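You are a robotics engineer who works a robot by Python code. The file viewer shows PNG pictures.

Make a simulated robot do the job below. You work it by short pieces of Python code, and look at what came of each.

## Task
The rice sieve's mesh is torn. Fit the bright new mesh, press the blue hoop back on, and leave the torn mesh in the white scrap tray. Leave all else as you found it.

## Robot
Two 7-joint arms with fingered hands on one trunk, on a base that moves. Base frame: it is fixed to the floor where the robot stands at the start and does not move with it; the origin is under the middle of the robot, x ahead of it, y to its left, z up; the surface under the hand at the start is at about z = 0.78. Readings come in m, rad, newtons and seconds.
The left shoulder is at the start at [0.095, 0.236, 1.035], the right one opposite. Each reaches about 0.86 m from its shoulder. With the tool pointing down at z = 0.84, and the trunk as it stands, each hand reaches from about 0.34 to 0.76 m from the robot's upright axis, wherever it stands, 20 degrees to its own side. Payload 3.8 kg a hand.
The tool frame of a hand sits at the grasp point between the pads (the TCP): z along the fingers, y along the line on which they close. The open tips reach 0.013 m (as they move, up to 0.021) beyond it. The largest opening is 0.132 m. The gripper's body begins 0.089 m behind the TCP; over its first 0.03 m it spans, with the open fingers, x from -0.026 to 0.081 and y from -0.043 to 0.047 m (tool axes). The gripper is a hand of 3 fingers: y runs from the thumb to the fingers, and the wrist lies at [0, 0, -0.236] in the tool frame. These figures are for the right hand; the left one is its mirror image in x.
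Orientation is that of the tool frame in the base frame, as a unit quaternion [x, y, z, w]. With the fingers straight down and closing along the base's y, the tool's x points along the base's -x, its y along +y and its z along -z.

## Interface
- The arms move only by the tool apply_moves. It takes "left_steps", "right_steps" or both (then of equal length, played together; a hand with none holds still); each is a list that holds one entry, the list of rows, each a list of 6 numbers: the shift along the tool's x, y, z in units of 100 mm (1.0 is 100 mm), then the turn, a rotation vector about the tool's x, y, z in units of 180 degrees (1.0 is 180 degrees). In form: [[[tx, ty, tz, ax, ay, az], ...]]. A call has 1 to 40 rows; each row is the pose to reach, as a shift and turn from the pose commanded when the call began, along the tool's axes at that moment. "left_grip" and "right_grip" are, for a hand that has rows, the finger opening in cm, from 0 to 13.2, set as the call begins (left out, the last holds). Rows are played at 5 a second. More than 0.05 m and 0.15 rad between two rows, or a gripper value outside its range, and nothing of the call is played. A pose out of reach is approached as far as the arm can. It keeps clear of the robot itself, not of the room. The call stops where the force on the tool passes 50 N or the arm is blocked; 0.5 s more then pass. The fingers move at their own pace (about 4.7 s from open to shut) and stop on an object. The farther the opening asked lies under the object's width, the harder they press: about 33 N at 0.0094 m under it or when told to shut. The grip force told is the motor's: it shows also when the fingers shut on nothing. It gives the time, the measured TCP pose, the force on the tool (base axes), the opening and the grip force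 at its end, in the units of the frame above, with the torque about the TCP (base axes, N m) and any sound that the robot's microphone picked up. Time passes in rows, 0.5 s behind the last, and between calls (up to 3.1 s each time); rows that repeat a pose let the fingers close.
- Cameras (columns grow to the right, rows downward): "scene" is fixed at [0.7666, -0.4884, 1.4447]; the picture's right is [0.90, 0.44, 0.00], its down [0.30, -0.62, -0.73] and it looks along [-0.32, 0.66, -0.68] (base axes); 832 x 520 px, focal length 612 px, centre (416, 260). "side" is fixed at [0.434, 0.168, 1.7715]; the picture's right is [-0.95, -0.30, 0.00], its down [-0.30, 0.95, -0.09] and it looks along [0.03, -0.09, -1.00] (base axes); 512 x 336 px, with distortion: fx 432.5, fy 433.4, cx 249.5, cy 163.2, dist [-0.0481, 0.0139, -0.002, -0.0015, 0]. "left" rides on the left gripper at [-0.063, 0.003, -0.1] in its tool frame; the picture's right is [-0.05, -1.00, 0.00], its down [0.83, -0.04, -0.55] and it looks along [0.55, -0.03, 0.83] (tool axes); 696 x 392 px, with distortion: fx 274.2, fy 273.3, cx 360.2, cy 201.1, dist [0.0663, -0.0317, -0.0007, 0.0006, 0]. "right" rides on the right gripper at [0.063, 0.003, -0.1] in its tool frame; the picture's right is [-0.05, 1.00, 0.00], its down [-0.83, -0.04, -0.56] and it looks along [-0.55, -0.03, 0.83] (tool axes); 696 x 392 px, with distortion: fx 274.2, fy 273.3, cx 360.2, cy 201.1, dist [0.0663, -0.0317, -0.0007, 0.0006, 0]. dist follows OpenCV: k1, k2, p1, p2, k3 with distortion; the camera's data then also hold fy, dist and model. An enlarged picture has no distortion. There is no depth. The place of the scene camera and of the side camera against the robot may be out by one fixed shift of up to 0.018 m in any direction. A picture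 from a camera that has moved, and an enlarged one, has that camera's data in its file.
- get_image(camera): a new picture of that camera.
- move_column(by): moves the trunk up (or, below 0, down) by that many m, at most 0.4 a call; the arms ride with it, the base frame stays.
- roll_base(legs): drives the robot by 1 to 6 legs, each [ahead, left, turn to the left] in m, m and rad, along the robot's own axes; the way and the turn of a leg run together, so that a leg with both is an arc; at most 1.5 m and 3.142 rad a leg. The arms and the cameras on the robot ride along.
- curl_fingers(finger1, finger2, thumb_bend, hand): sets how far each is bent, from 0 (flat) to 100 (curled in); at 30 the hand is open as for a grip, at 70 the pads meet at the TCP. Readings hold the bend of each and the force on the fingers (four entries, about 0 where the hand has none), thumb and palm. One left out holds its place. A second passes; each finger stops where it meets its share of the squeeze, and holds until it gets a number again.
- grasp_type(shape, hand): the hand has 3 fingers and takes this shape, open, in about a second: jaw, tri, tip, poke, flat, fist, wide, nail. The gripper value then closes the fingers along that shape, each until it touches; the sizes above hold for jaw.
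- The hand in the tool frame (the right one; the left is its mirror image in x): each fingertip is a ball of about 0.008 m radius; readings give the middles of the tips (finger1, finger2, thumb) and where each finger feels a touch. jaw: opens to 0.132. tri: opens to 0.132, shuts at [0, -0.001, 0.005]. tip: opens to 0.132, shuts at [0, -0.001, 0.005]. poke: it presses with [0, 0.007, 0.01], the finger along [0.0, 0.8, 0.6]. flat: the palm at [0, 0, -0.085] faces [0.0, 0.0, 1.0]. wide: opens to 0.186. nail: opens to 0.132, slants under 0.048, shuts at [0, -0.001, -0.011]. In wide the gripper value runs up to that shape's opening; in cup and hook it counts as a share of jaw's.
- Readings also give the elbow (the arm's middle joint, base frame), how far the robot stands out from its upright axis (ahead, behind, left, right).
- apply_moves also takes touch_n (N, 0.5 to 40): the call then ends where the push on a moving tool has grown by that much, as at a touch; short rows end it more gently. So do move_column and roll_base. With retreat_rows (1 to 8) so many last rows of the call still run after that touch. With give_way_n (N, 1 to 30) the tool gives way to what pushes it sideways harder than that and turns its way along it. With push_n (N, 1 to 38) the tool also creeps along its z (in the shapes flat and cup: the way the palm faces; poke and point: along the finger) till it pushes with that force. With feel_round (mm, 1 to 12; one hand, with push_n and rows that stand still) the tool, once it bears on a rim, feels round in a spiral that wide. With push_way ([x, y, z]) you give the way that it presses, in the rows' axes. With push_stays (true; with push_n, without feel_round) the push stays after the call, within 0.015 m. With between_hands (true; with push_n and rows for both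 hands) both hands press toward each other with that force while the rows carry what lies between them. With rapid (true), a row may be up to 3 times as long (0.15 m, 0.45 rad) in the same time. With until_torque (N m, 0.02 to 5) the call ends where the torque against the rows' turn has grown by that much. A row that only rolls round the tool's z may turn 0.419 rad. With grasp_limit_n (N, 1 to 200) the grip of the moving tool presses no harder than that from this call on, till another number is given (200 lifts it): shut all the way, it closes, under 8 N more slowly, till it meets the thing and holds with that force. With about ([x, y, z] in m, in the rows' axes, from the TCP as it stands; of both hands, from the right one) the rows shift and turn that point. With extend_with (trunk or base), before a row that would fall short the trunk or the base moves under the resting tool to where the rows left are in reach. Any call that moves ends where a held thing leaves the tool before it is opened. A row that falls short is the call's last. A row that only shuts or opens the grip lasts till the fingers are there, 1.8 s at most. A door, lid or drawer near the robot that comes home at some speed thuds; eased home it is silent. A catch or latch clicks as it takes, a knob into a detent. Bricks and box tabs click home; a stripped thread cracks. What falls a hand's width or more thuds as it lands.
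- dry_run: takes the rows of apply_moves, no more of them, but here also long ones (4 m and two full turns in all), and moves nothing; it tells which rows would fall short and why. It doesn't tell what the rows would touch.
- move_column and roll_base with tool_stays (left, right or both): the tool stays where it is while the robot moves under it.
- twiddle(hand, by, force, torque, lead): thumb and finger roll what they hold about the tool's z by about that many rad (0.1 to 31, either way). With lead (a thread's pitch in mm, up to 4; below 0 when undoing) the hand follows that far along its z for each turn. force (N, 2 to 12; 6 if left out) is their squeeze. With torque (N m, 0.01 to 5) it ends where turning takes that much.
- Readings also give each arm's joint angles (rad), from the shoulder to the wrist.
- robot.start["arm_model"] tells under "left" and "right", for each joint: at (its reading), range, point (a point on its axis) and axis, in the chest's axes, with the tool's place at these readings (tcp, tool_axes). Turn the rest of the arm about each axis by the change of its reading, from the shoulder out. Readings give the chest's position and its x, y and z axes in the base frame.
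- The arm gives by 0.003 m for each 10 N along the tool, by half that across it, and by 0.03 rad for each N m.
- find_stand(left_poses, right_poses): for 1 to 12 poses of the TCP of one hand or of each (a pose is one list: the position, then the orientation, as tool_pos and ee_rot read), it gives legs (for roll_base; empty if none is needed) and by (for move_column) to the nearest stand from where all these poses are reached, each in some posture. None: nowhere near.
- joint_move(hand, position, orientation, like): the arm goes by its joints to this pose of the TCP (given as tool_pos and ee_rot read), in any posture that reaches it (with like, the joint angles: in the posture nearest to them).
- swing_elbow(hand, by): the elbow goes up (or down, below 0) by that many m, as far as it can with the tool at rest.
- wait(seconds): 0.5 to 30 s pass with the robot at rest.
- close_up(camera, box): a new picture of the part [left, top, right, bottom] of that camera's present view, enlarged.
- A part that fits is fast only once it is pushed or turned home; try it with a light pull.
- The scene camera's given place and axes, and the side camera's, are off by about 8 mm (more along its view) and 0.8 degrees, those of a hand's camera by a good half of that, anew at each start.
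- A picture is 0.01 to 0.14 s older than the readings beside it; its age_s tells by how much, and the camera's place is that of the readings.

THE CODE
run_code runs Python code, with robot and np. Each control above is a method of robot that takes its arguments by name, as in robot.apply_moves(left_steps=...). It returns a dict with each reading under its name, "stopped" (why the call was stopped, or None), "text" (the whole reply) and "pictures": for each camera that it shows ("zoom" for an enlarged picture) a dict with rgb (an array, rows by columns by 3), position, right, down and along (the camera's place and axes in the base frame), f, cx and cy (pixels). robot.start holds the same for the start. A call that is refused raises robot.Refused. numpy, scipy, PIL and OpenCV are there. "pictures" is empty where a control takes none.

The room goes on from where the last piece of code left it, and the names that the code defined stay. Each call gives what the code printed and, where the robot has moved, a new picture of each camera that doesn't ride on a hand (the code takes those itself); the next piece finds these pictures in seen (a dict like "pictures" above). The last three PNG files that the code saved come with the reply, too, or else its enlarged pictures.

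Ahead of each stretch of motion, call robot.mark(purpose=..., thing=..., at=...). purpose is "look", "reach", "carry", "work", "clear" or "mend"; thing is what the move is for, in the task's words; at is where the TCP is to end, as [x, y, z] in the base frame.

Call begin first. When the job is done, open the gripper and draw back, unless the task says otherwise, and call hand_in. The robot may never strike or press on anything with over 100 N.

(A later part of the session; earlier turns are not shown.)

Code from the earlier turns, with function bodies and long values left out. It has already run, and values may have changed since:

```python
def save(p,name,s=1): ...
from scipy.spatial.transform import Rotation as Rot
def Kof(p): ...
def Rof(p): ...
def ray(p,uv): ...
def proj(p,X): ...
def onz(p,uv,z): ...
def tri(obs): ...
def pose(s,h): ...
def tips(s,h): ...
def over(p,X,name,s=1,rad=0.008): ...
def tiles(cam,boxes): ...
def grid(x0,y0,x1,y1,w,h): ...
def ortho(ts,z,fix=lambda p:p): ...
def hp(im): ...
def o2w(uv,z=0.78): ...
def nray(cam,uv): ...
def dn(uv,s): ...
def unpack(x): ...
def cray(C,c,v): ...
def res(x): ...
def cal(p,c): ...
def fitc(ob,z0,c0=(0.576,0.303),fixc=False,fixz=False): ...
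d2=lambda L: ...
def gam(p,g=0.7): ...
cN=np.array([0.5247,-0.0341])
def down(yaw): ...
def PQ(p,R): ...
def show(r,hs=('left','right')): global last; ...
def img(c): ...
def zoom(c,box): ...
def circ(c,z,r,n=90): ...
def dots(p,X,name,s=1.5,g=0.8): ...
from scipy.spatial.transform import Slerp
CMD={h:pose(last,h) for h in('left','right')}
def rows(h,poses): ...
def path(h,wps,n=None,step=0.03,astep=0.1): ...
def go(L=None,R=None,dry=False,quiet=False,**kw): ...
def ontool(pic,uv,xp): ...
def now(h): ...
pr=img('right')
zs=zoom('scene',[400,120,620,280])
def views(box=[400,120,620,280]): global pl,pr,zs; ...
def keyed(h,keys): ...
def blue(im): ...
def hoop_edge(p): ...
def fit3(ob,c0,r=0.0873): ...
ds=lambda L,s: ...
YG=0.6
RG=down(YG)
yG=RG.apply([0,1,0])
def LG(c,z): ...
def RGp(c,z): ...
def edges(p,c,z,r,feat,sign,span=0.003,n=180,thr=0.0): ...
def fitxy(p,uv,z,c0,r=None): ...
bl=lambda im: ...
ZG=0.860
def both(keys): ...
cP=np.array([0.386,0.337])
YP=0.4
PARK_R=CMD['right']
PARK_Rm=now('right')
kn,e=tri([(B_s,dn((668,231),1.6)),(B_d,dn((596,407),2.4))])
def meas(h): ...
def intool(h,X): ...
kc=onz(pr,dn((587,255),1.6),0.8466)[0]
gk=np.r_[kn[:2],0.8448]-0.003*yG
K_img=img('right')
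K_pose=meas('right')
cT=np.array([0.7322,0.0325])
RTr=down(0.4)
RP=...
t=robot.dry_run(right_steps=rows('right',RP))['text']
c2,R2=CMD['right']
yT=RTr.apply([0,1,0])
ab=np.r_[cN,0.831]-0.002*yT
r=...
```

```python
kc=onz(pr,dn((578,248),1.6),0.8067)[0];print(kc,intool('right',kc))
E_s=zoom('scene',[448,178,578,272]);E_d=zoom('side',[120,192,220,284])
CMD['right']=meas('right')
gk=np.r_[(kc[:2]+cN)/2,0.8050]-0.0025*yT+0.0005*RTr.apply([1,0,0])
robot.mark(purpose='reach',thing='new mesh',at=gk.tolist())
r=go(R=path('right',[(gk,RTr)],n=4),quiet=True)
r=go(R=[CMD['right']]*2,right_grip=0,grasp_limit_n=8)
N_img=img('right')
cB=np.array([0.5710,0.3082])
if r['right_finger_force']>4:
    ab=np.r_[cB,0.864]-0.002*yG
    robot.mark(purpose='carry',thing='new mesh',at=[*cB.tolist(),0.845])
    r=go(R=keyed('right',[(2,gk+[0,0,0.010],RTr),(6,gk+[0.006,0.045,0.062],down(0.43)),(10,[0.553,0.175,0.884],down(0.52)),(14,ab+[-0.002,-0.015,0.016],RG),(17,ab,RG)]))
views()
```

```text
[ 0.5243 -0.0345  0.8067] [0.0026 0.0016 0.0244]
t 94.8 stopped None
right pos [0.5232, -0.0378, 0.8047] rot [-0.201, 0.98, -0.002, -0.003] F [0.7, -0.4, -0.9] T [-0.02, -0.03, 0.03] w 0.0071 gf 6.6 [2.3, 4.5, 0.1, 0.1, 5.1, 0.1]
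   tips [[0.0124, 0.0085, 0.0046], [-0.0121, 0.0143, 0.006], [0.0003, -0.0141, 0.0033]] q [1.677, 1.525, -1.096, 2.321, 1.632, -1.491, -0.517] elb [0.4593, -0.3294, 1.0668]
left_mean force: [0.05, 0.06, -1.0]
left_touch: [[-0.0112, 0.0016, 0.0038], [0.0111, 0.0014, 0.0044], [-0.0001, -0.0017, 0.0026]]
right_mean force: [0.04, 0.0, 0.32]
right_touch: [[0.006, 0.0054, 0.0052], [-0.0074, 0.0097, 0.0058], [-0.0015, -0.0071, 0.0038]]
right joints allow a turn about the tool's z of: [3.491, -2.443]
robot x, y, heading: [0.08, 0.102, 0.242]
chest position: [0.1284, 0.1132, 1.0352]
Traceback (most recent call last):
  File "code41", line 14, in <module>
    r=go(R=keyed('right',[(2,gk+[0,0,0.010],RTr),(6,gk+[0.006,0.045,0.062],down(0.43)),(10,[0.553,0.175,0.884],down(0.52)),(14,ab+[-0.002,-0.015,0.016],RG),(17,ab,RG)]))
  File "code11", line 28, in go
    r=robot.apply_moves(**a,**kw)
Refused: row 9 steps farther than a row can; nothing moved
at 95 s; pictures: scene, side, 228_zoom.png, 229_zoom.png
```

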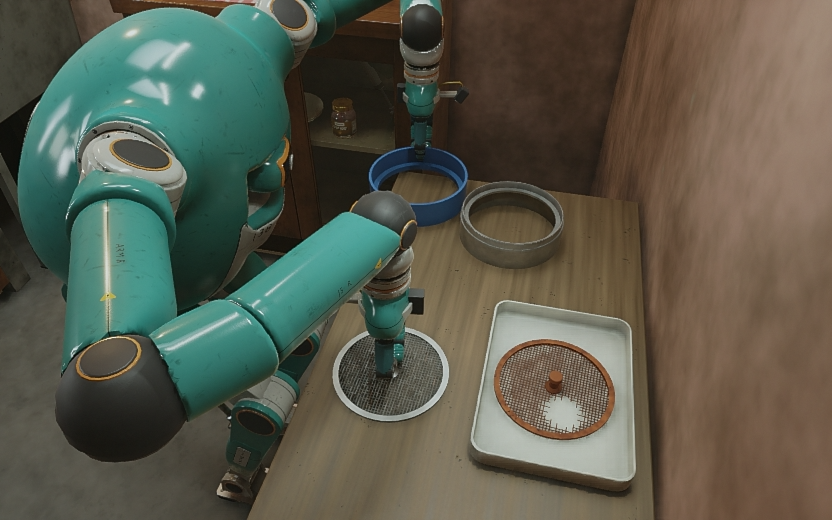

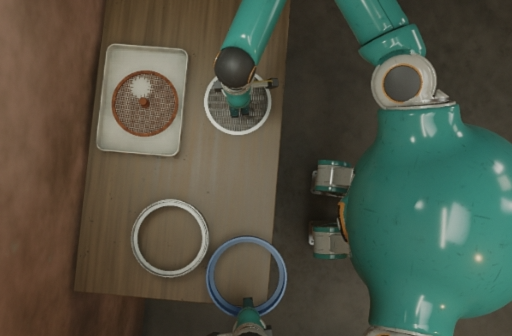

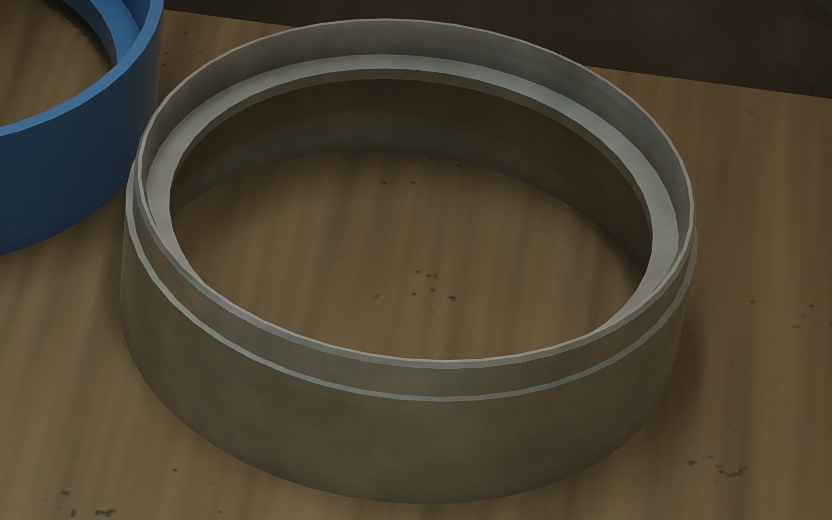

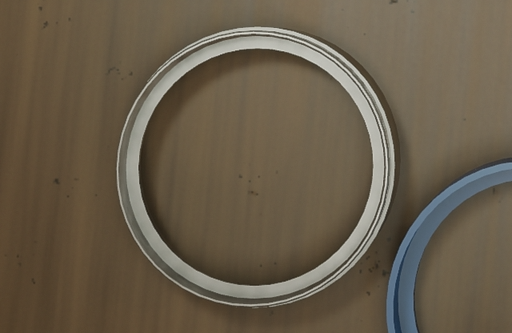

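```python
CMD['right']=meas('right');g=CMD['right'][0]
RP=keyed('right',[(2,g+[0,0,0.010],RTr),(6,g+[0.006,0.040,0.060],down(0.43)),(11,[0.553,0.155,0.884],down(0.52)),(16,ab+[-0.002,-0.015,0.016],RG),(19,ab,RG)])
print(np.linalg.norm(np.diff([g]+[p for p,_ in RP],axis=0),axis=1).max())
robot.mark(purpose='carry',thing='new mesh',at=[*cB.tolist(),0.845])
r=go(R=RP)
views([440,150,590,275]);zd=zoom('side',[120,192,220,284]);save(gam(zd),'a.png',2.4)
```

```text
0.03597408532420533
t 99.0 stopped None
right pos [0.5727, 0.306, 0.8674] rot [-0.292, 0.956, 0.0, 0.002] F [-0.3, 0.2, -1.0] T [0.01, 0.0, 0.0] w 0.0075 gf 8.2 [2.8, 6.7, 0.0, 0.0, 7.3, 0.1]
   tips [[0.0124, 0.0085, 0.0046], [-0.0121, 0.0143, 0.006], [-0.0002, -0.0135, 0.0039]] q [2.149, 0.447, -1.22, 1.269, 1.6, -1.684, -0.627] elb [0.5316, 0.011, 1.07]
left_touch: [[-0.0105, 0.0006, 0.0034], [0.0108, 0.0013, 0.0039], [0.0005, -0.0003, 0.0032]]
right_touch: [[0.0057, 0.0047, 0.0049], [-0.0081, 0.0085, 0.0045], [-0.0006, -0.0062, 0.0041]]
right joints allow a turn about the tool's z of: [3.665, -2.269]
robot x, y, heading: [0.08, 0.102, 0.242]
chest position: [0.1273, 0.1141, 1.0358]
at 99 s; pictures: scene, side, c.png, b.png, a.png
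```

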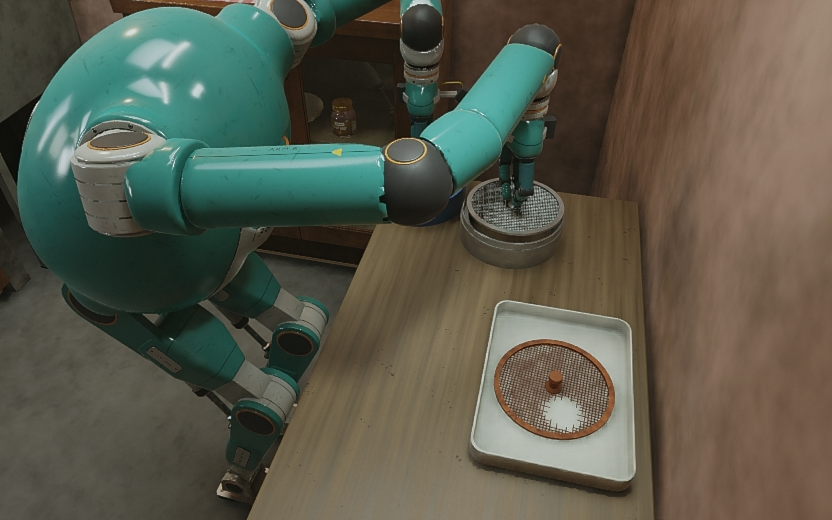

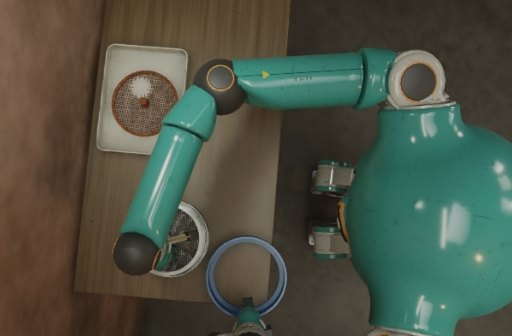

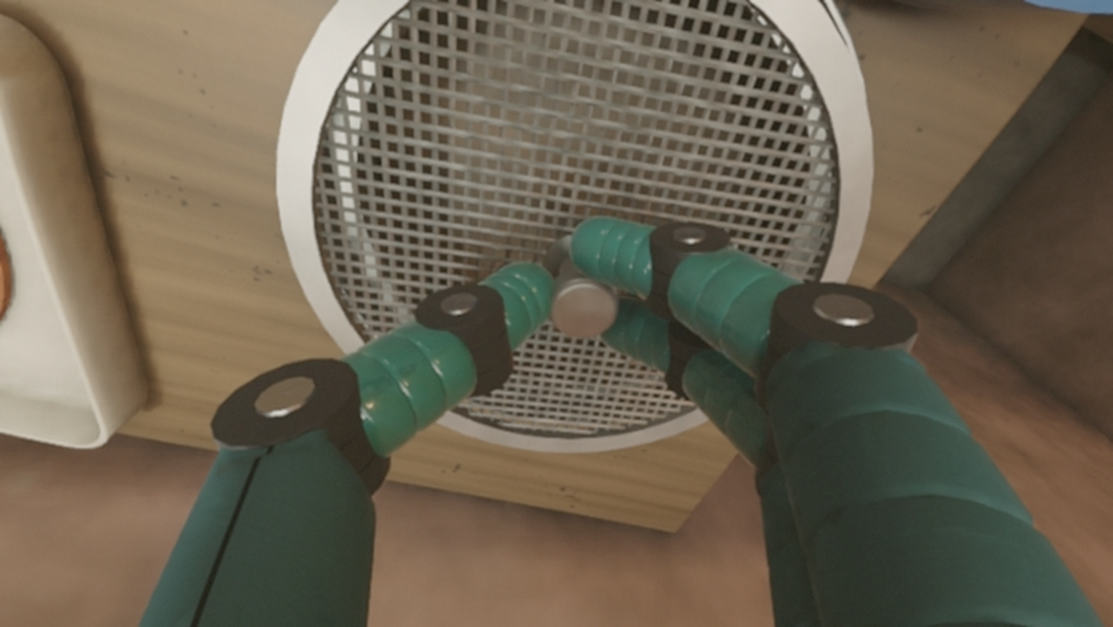

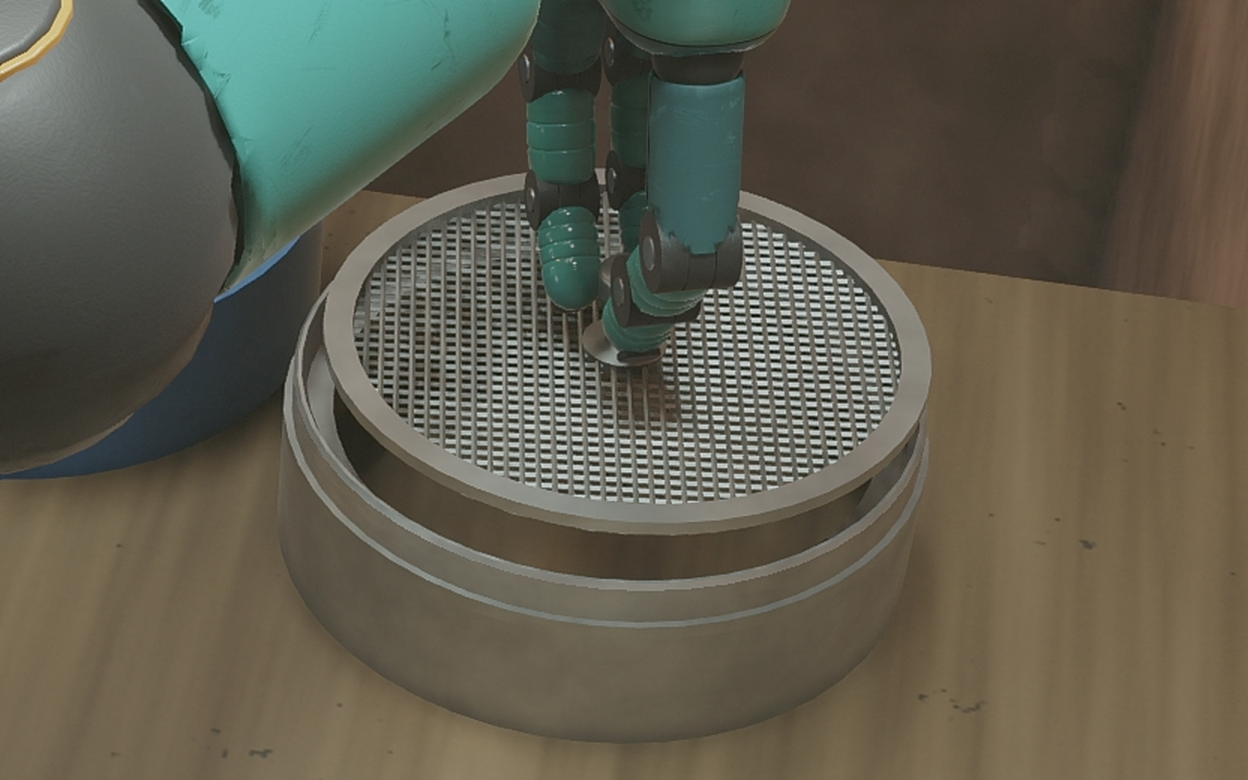

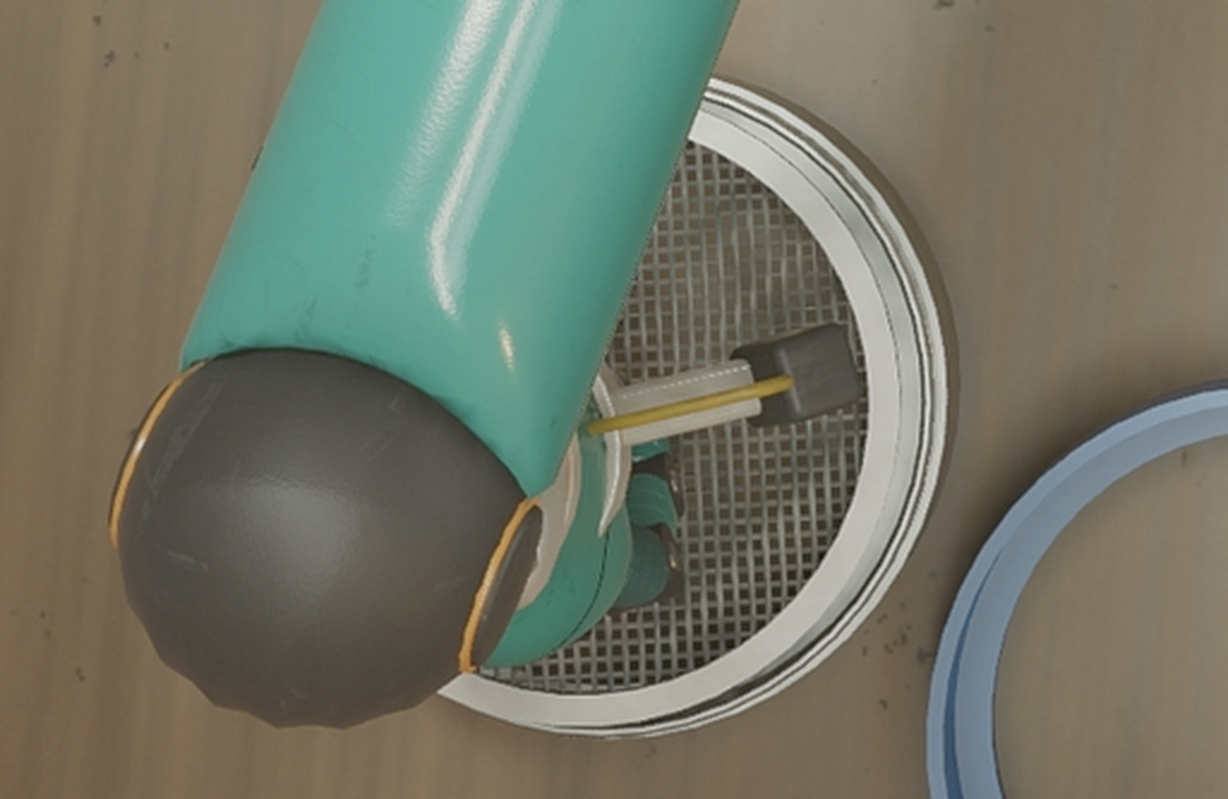

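```python
ob_s=(zs,ds([(352,318),(901,362),(655,504),(500,201),(400,240),(800,242),(870,297),(450,458),(820,471)],1.5))
ob_d=(zd,ds([(868,412),(590,693),(690,137),(790,217),(790,606)],2.4))
ob_r=(pr,ds([(312,185),(840,170),(570,437),(408,2),(752,2)],1.6))
print(fit3([ob_s,ob_d],[0.574,0.309,0.847],0.0707));f=fit3([ob_s,ob_d,ob_r],[0.574,0.309,0.847],0.0707);print(f)
for o in(ob_s,ob_d,ob_r): print(fitxy(o[0],o[1],f[0][2],cB))
print(onz(pr,dn((585,309),1.6),f[0][2]+0.0203),now('right')[0],CMD['right'][0])
print('old mesh in K_img',onz(K_img,dn((580,286),1.6),0.8466),K_pose[0])
```

```text
(array([ 0.5736,  0.3093,  0.8462, -0.015 ,  0.0435]), 0.0019)
(array([ 0.5737,  0.3091,  0.8464, -0.0157,  0.0438]), 0.002)
(array([0.5732, 0.3084, 0.0686]), 9, 0.00152)
(array([0.579 , 0.3094, 0.0716]), 5, 0.00016)
(array([0.5742, 0.3077, 0.0707]), 5, 7e-05)
[[0.5735 0.3096 0.8667]] [0.5729 0.3057 0.8659] [0.5721 0.3065 0.864 ]
old mesh in K_img [[0.5684 0.3062 0.8466]] [0.573  0.3081 0.8452]
at 99 s; pictures: none, as the robot has not moved
```

```python
ob_s=(zs,ds([(352,318),(901,362),(655,504)],1.5))
f=fit3([ob_s,ob_d,ob_r],[0.574,0.309,0.847],0.0707);print(f)
f2=fit3([(zs,ds([(323,322),(932,365),(655,522),(601,168)],1.5)),(pr,ds([(276,178),(874,170),(570,452)],1.6))],[0.574,0.309,0.847],0.0785);print(f2)
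def ring(q,r):
    X=circ(q[:2],q[2],r);X[:,2]-=(X[:,:2]-q[:2])@q[3:5];return X
q=f[0]
dots(zs,np.r_[ring(q,0.0707),ring(q,0.0785),circ(cB,0.8334,0.0814)],'b.png',1.5);dots(zd,np.r_[ring(q,0.0707),ring(q,0.0785),circ(cB,0.8334,0.0814)],'a.png',2.4)
```

```text
(array([ 0.5742,  0.3091,  0.847 , -0.0031,  0.0479]), 0.0015)
(array([ 0.5741,  0.3091,  0.848 , -0.0005,  0.0378]), 0.001)
at 99 s; pictures: b.png, a.png
```

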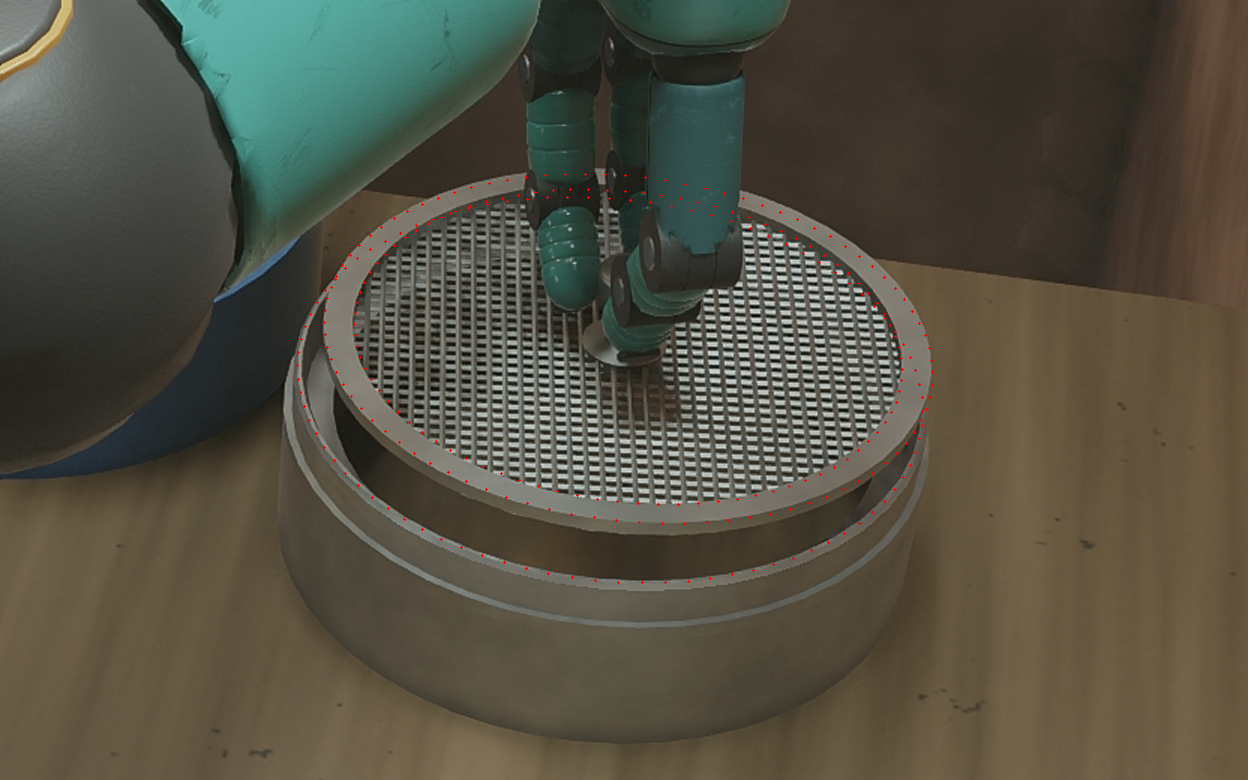

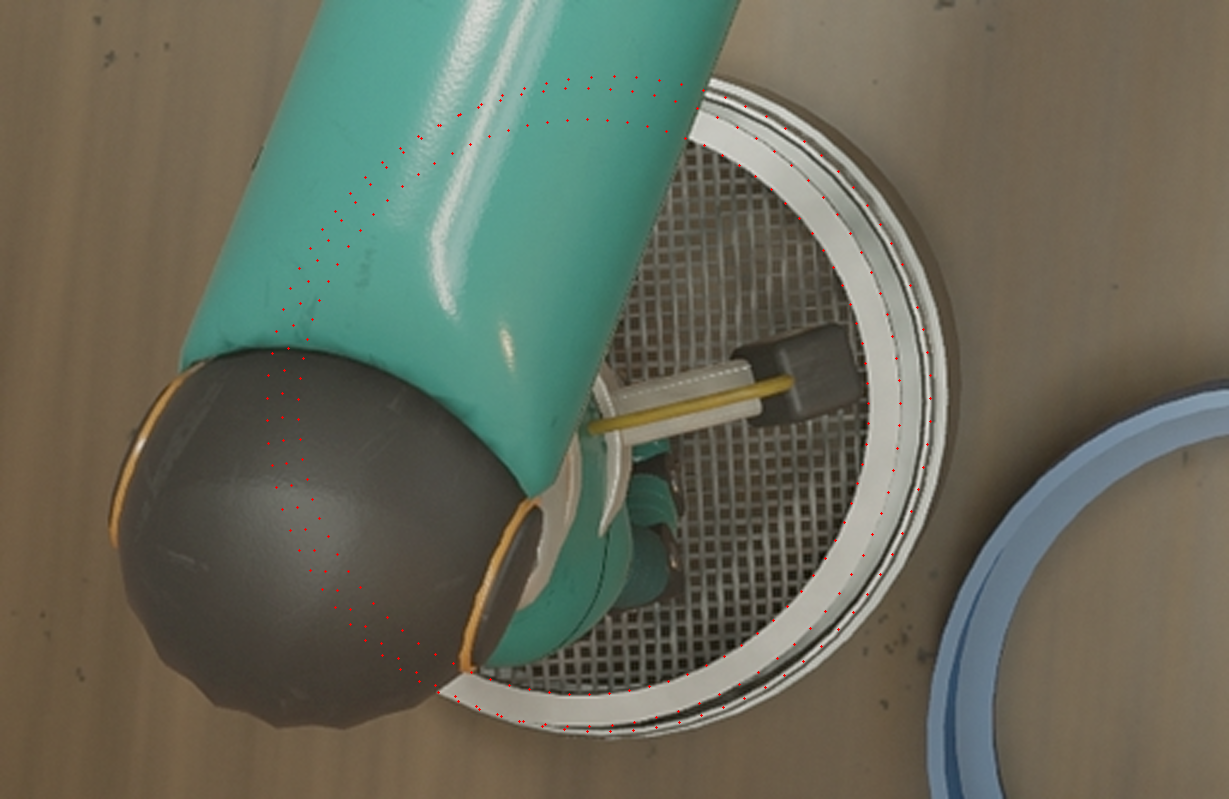

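```python
CMD['right']=meas('right');g,Rg=CMD['right'];D=Rot.from_euler('x',0.028)
sh=np.array([-0.0031,-0.0013,0])
robot.mark(purpose='carry',thing='new mesh',at=(g+sh-[0,0,0.0213]).tolist())
r=go(R=[(g+sh*k-[0,0,d],Rot.from_euler('x',0.028*k)*Rg) for k,d in[(.6,0.001),(1,0.003),(1,0.006),(1,0.010),(1,0.014),(1,0.017),(1,0.0195),(1,0.0215),(1,0.023),(1,0.0245)]],touch_n=2.5)
views([448,178,578,272]);zd=zoom('side',[120,192,220,284]);save(gam(zd),'a.png',2.4);dots(zs,circ((0.5712,0.3087),0.8262,0.0707),'b.png',1.6)
```

```text
t 101.7 stopped stopped in row 10 (right hand): the force on the tool changed by as much as was asked; the commanded pose now lies on the row's line, as far along as the tool got
right pos [0.5704, 0.3067, 0.8447] rot [-0.293, 0.956, 0.016, 0.005] F [-0.2, -0.9, 0.8] T [0.0, 0.0, 0.02] w 0.0082 gf 8.3 [2.9, 6.9, 0.0, 0.0, 8.2, 0.0]
   tips [[0.0124, 0.0085, 0.0046], [-0.012, 0.0142, 0.0047], [-0.0002, -0.0135, 0.0039]] q [2.096, 0.464, -1.218, 1.323, 1.569, -1.634, -0.607] elb [0.539, 0.0041, 1.0523]
left_touch: [[-0.0104, 0.0013, 0.0041], [0.0111, 0.0013, 0.0044], [-0.0007, -0.0006, 0.003]]
right_touch: [[0.0061, 0.0046, 0.0055], [-0.0086, 0.009, 0.0055], [-0.0011, -0.0062, 0.0046]]
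right joints allow a turn about the tool's z of: [3.491, -2.269]
robot x, y, heading: [0.08, 0.102, 0.242]
chest position: [0.1272, 0.114, 1.0358]
stopped in row 10 (right hand): the force on the tool changed by as much as was asked; the commanded pose now lies on the row's line, as far along as the tool got
at 102 s; pictures: scene, side, c.png, a.png, b.png
```

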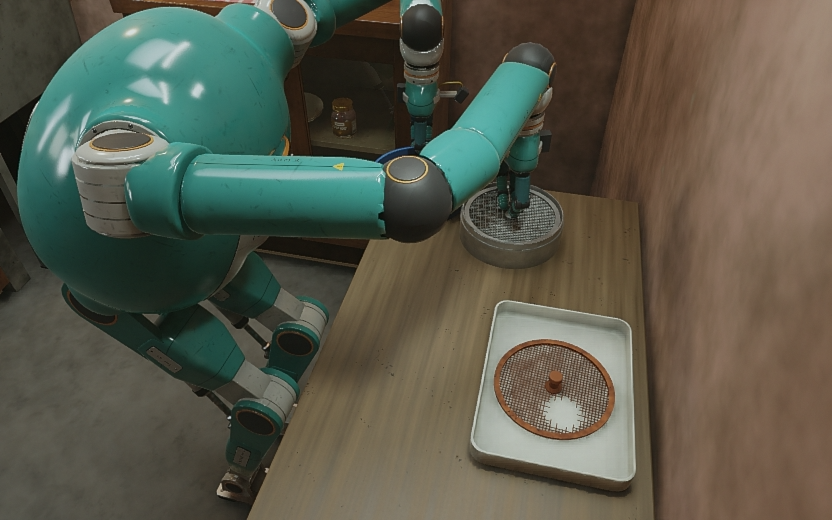

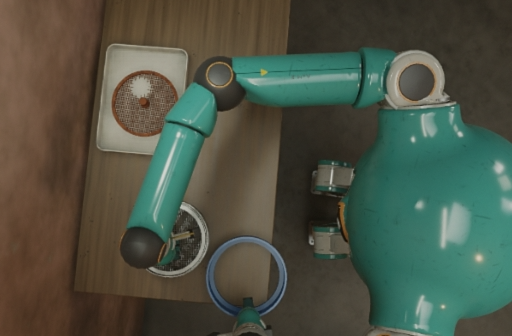

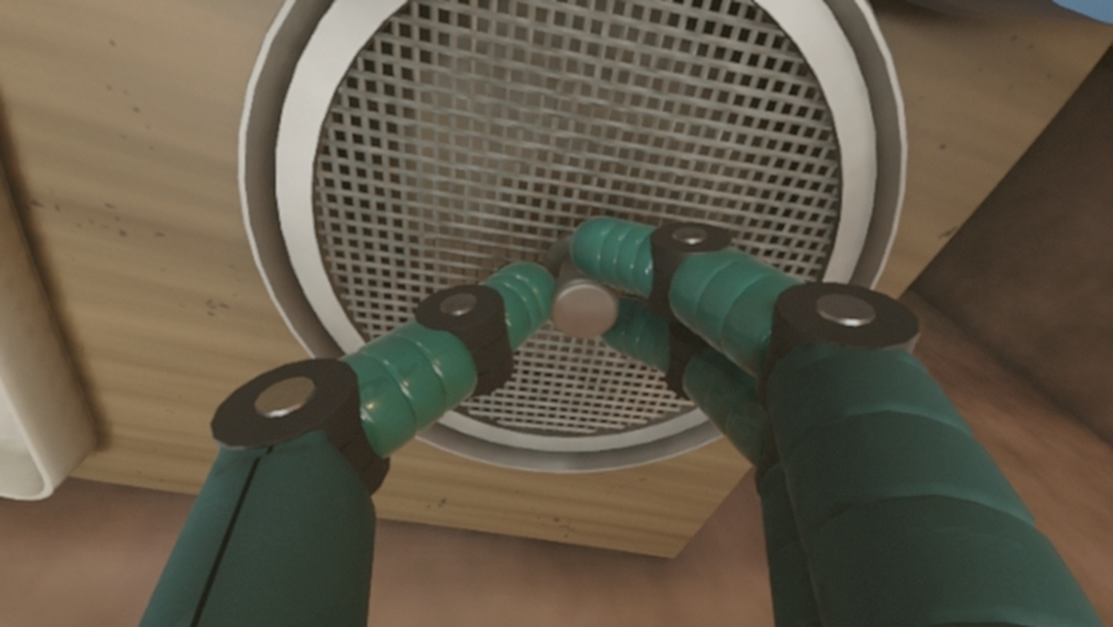

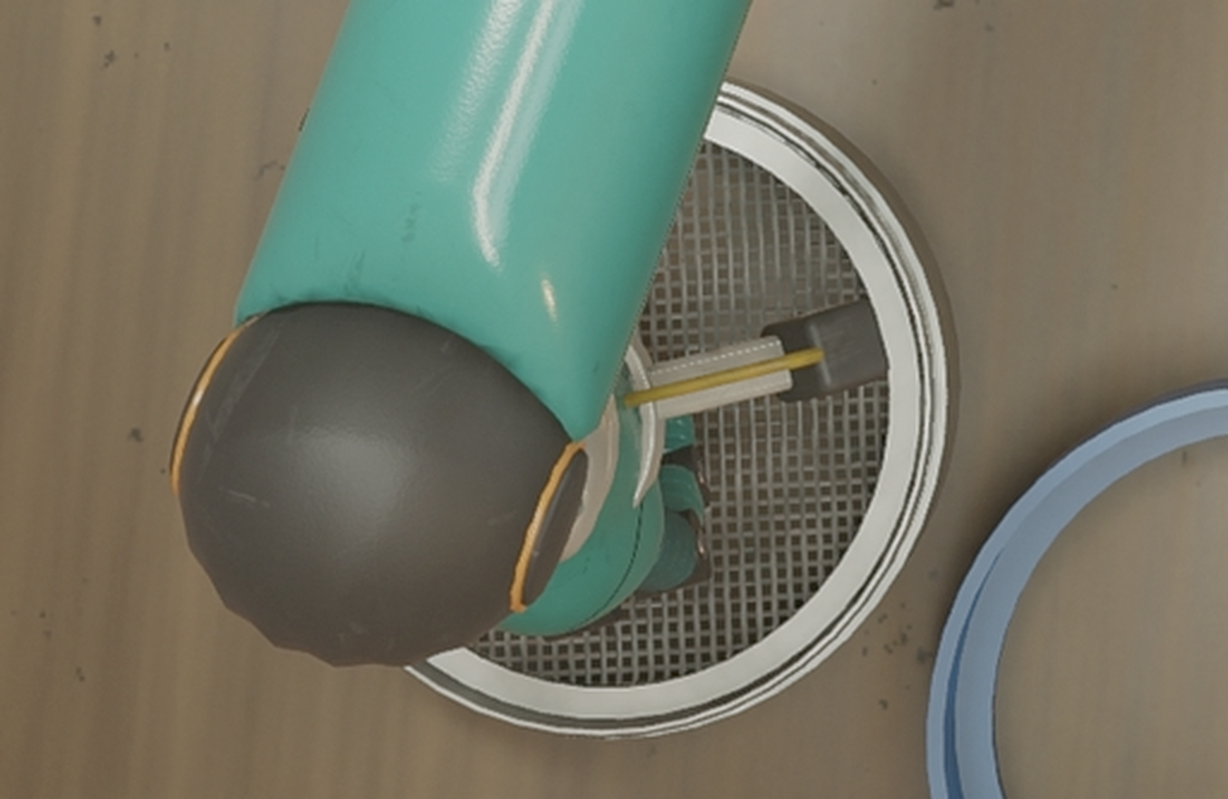

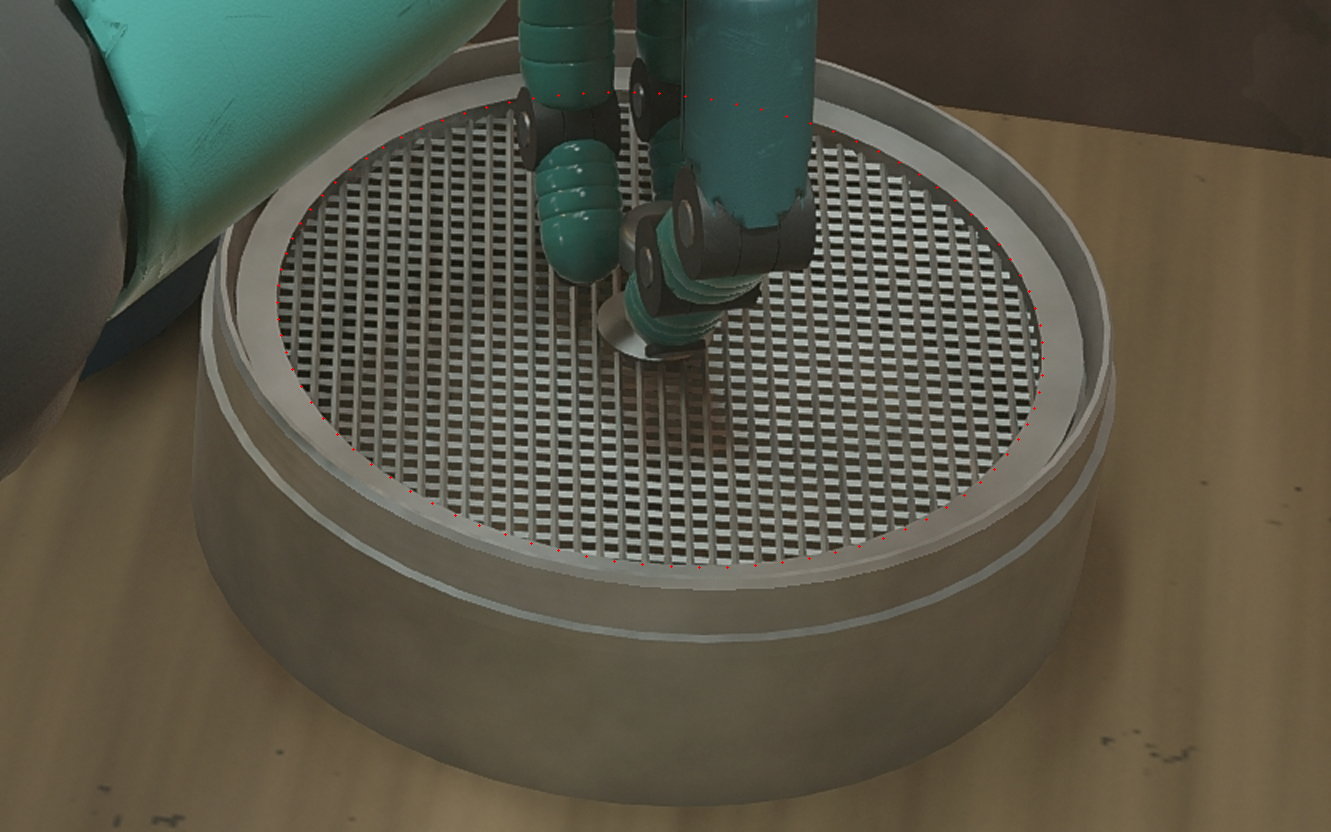

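```python
zh=zoom('side',[196,228,298,326])
uv=edges(zh,cP,0.8287,0.0873,bl,-1,span=0.005,thr=25);hc=fitxy(zh,uv,0.8287,cP);print(hc,PARK_Rm[0],PARK_R[0],now('left')[0],CMD['left'][0])
RPk=down(YP);yP=RPk.apply([0,1,0])
gp=np.r_[hc[0][:2]-[0.0005,0],0.8203]-0.0855*yP;print(gp)
assert np.linalg.norm(gp-PARK_R[0])<0.005
CMD['right']=meas('right');g,Rg=CMD['right']
RP=keyed('right',[(2,g+[0,0,0.001],Rg),(6,g+[-0.006,-0.002,0.032],RG),(10,[0.475,0.275,0.880],down(0.47)),(13,gp+[0.001,0,0.042],RPk),(15,gp+[0,0,0.022],RPk),(18,gp,RPk)])
robot.mark(purpose='reach',thing='blue hoop',at=gp.tolist())
r=go(R=RP,right_grip=2.8,grasp_limit_n=200)
views([448,178,578,272]);zd=zoom('side',[120,192,220,284]);save(gam(zd),'a.png',2.4);dots(zs,circ((0.5712,0.3087),0.8262,0.0707),'b.png',1.6)
```

```text
(array([0.3852, 0.3374, 0.0877]), 162, 9e-05) [0.4204 0.2578 0.8214] [0.419  0.259  0.8205] [0.3536 0.4163 0.82  ] [0.353  0.4151 0.8205]
[0.418  0.2586 0.8203]
t 106.5 stopped None
right pos [0.4182, 0.2555, 0.8214] rot [-0.198, 0.98, -0.004, 0.0] F [-0.2, 0.0, 0.6] T [0.03, -0.03, 0.02] w 0.0282 gf 0.0 [0.0, 0.0, 0.1, 0.0, 0.1, 0.0]
   tips [[0.0121, 0.0216, 0.0052], [-0.0128, 0.022, 0.0063], [-0.0001, -0.0226, 0.0039]] q [2.056, 0.503, -1.25, 1.911, 1.585, -1.632, 0.127] elb [0.54, -0.0147, 1.0396]
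left_touch: [[-0.0104, 0.0009, 0.0035], [0.0111, 0.0007, 0.0038], [0.0005, -0.0013, 0.0026]]
right joints allow a turn about the tool's z of: [2.793, -3.142]
robot x, y, heading: [0.08, 0.102, 0.242]
chest position: [0.1282, 0.1141, 1.0343]
at 107 s; pictures: scene, side, c.png, a.png, b.png
```

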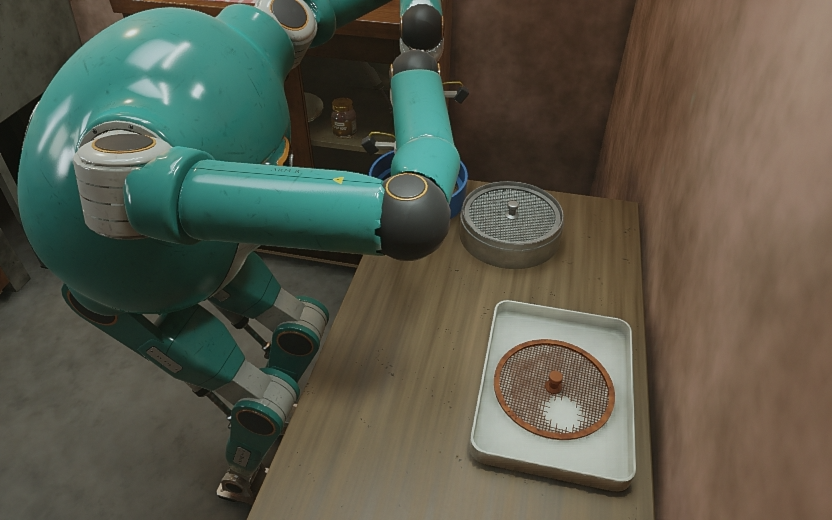

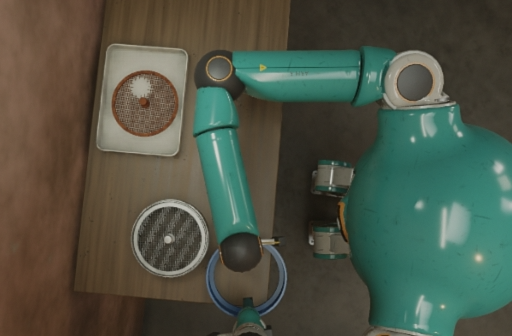

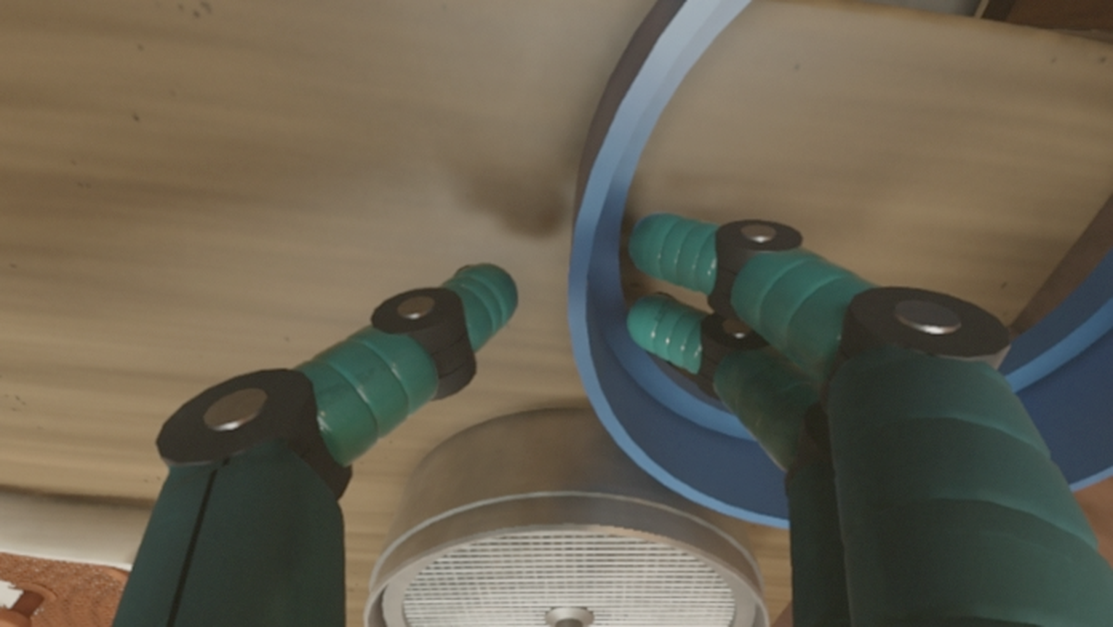

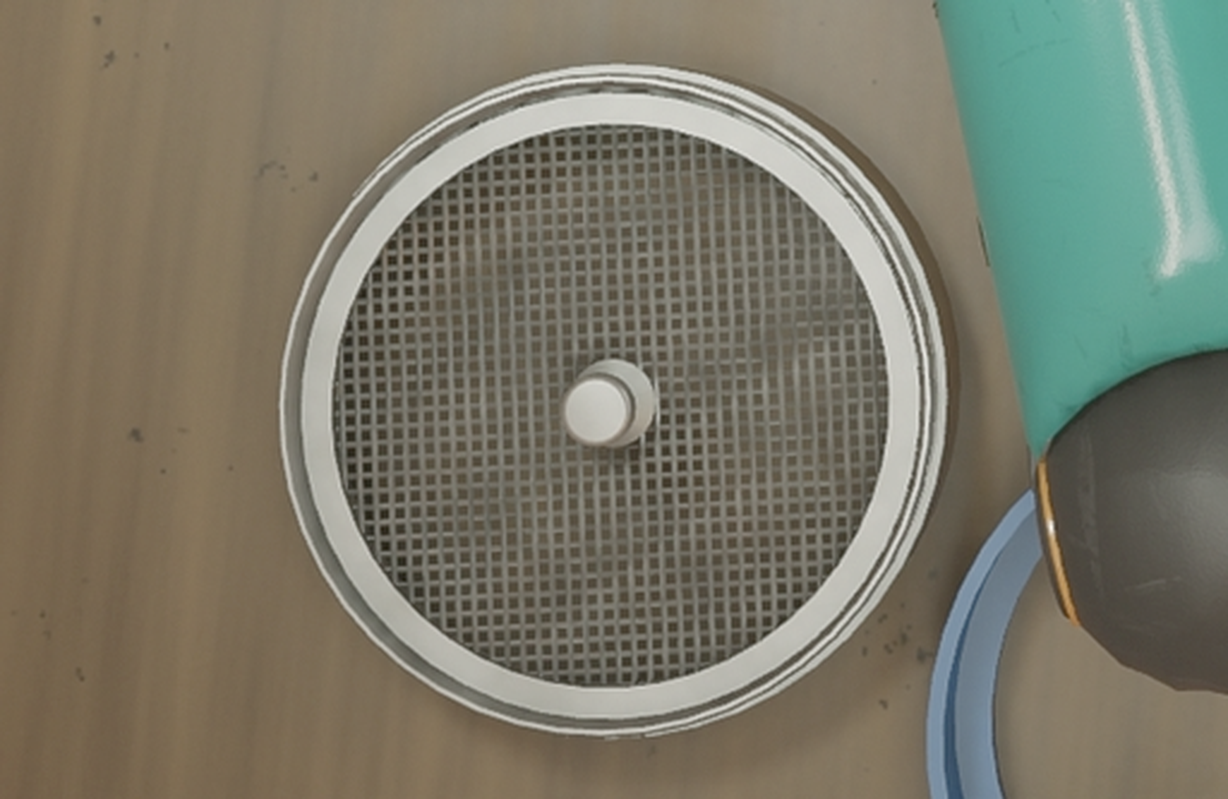

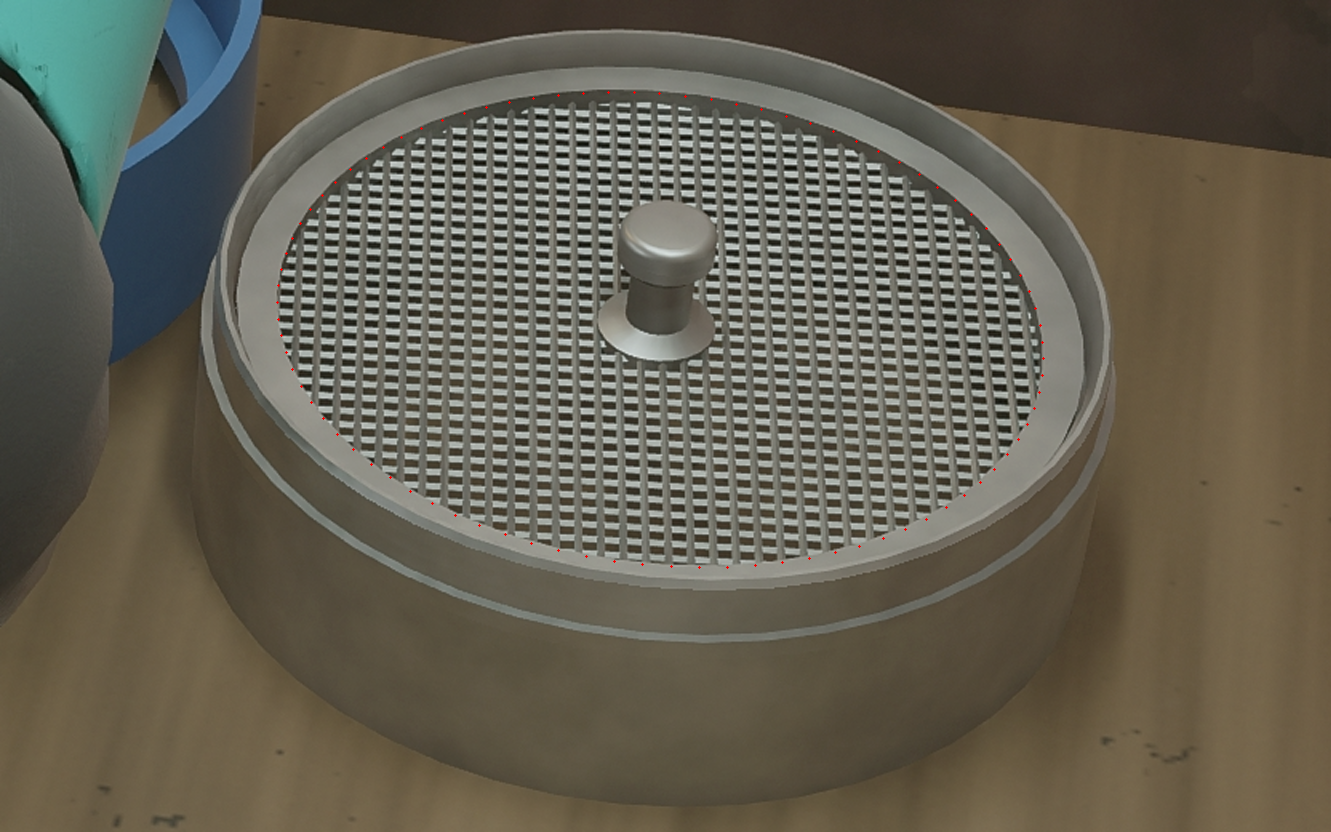

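```python
robot.mark(purpose='reach',thing='blue hoop',at=gp.tolist())
r=go(R=[CMD['right']]*2,right_grip=0,grasp_limit_n=200)
if r['right_finger_force']>15:
    CMD['right']=meas('right');CMD['left']=meas('left')
    HO={'c':np.r_[0.3852,0.3372,ZG-0.0405],'yaw':YP}
    LP,RP=both([(2,np.r_[HO['c'][:2],ZG-0.026],YP),(6,np.r_[cP+[0.003,0],ZG+0.030],YP),(10,[0.48,0.323,ZG+0.046],0.5),(14,np.r_[cB+[-0.003,0],ZG+0.040],YG),(17,np.r_[cB,ZG+0.018],YG)])
    t=robot.dry_run(left_steps=rows('left',LP),right_steps=rows('right',RP))['text'];print(t)
    if t.startswith('every row'):
        robot.mark(purpose='carry',thing='blue hoop',at=LG(cB,ZG).tolist())
        r=go(L=LP,R=RP);HO={'c':np.r_[cB,ZG+0.018],'yaw':YG}
views([440,150,600,280]);zd=zoom('side',[110,185,222,290]);save(gam(zd),'a.png',2.4)
```

```text
t 108.7 stopped None
right pos [0.4182, 0.2558, 0.8214] rot [-0.198, 0.98, -0.003, 0.0] F [-1.6, 0.0, 0.1] T [0.04, 0.01, -0.01] w 0.0029 gf 33.5 [13.8, 15.3, 0.0, 0.0, 28.5, 0.1]
   tips [[0.0116, 0.0094, 0.0045], [-0.0118, 0.0083, 0.0037], [0.0007, -0.007, 0.0028]] q [2.056, 0.504, -1.248, 1.911, 1.585, -1.632, 0.127] elb [0.54, -0.0147, 1.0396]
left_mean force: [0.27, -0.39, -1.3]
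left_touch: [[-0.0114, 0.0002, 0.0041], [0.0111, 0.0006, 0.0042], [-0.0002, -0.0005, 0.0029]]
right_mean force: [-0.16, 0.29, 0.07]
right_touch: [[0.0121, 0.004, 0.0043], [-0.0113, 0.0038, 0.0042], [-0.0001, 0.0001, 0.0035]]
right joints allow a turn about the tool's z of: [2.793, -3.142]
robot x, y, heading: [0.08, 0.102, 0.242]
chest position: [0.1282, 0.1141, 1.0343]
every row is in reach
left fingertips at the last pose, as now bent (base frame): [[0.53, 0.39, 0.876], [0.51, 0.377, 0.876], [0.527, 0.373, 0.877]]
right fingertips at the last pose, as now bent (base frame): [[0.604, 0.237, 0.875], [0.625, 0.249, 0.875], [0.623, 0.23, 0.876]]
t 112.6 stopped None
left pos [0.5232, 0.379, 0.8797] rot [-0.296, 0.955, 0.002, -0.002] F [0.0, 0.8, -2.0] T [0.0, 0.03, 0.0] w 0.0002 gf 33.0 [15.2, 15.5, 0.1, 0.0, 30.4, 0.1]
   tips [[-0.0117, 0.0062, 0.0039], [0.012, 0.006, 0.0043], [0.0002, -0.0059, 0.0025]] q [1.901, 1.136, -1.047, 1.873, -1.461, 1.744, -0.028] elb [0.3274, 0.5989, 1.0587]
right pos [0.6186, 0.2353, 0.8793] rot [-0.295, 0.955, -0.001, -0.001] F [1.0, 0.2, -1.6] T [0.06, 0.01, 0.01] w 0.0029 gf 33.0 [14.4, 15.3, 0.0, 0.0, 30.1, 0.1]
   tips [[0.0116, 0.0094, 0.0045], [-0.0118, 0.0083, 0.0037], [0.0007, -0.007, 0.0028]] q [2.082, 0.63, -1.157, 1.354, 1.587, -1.742, -0.738] elb [0.5476, -0.0484, 1.0634]
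left_touch: [[-0.0108, 0.0004, 0.0039], [0.0115, 0.0006, 0.0043], [-0.0002, -0.0018, 0.0031]]
right_touch: [[0.0116, 0.0048, 0.0031], [-0.0122, 0.0033, 0.0042], [-0.0003, -0.0006, 0.0031]]
left joints allow a turn about the tool's z of: [2.967, -2.967]
right joints allow a turn about the tool's z of: [3.665, -2.269]
robot x, y, heading: [0.08, 0.102, 0.242]
chest position: [0.1276, 0.1129, 1.0371]
at 113 s; pictures: scene, side, c.png, b.png, a.png
```

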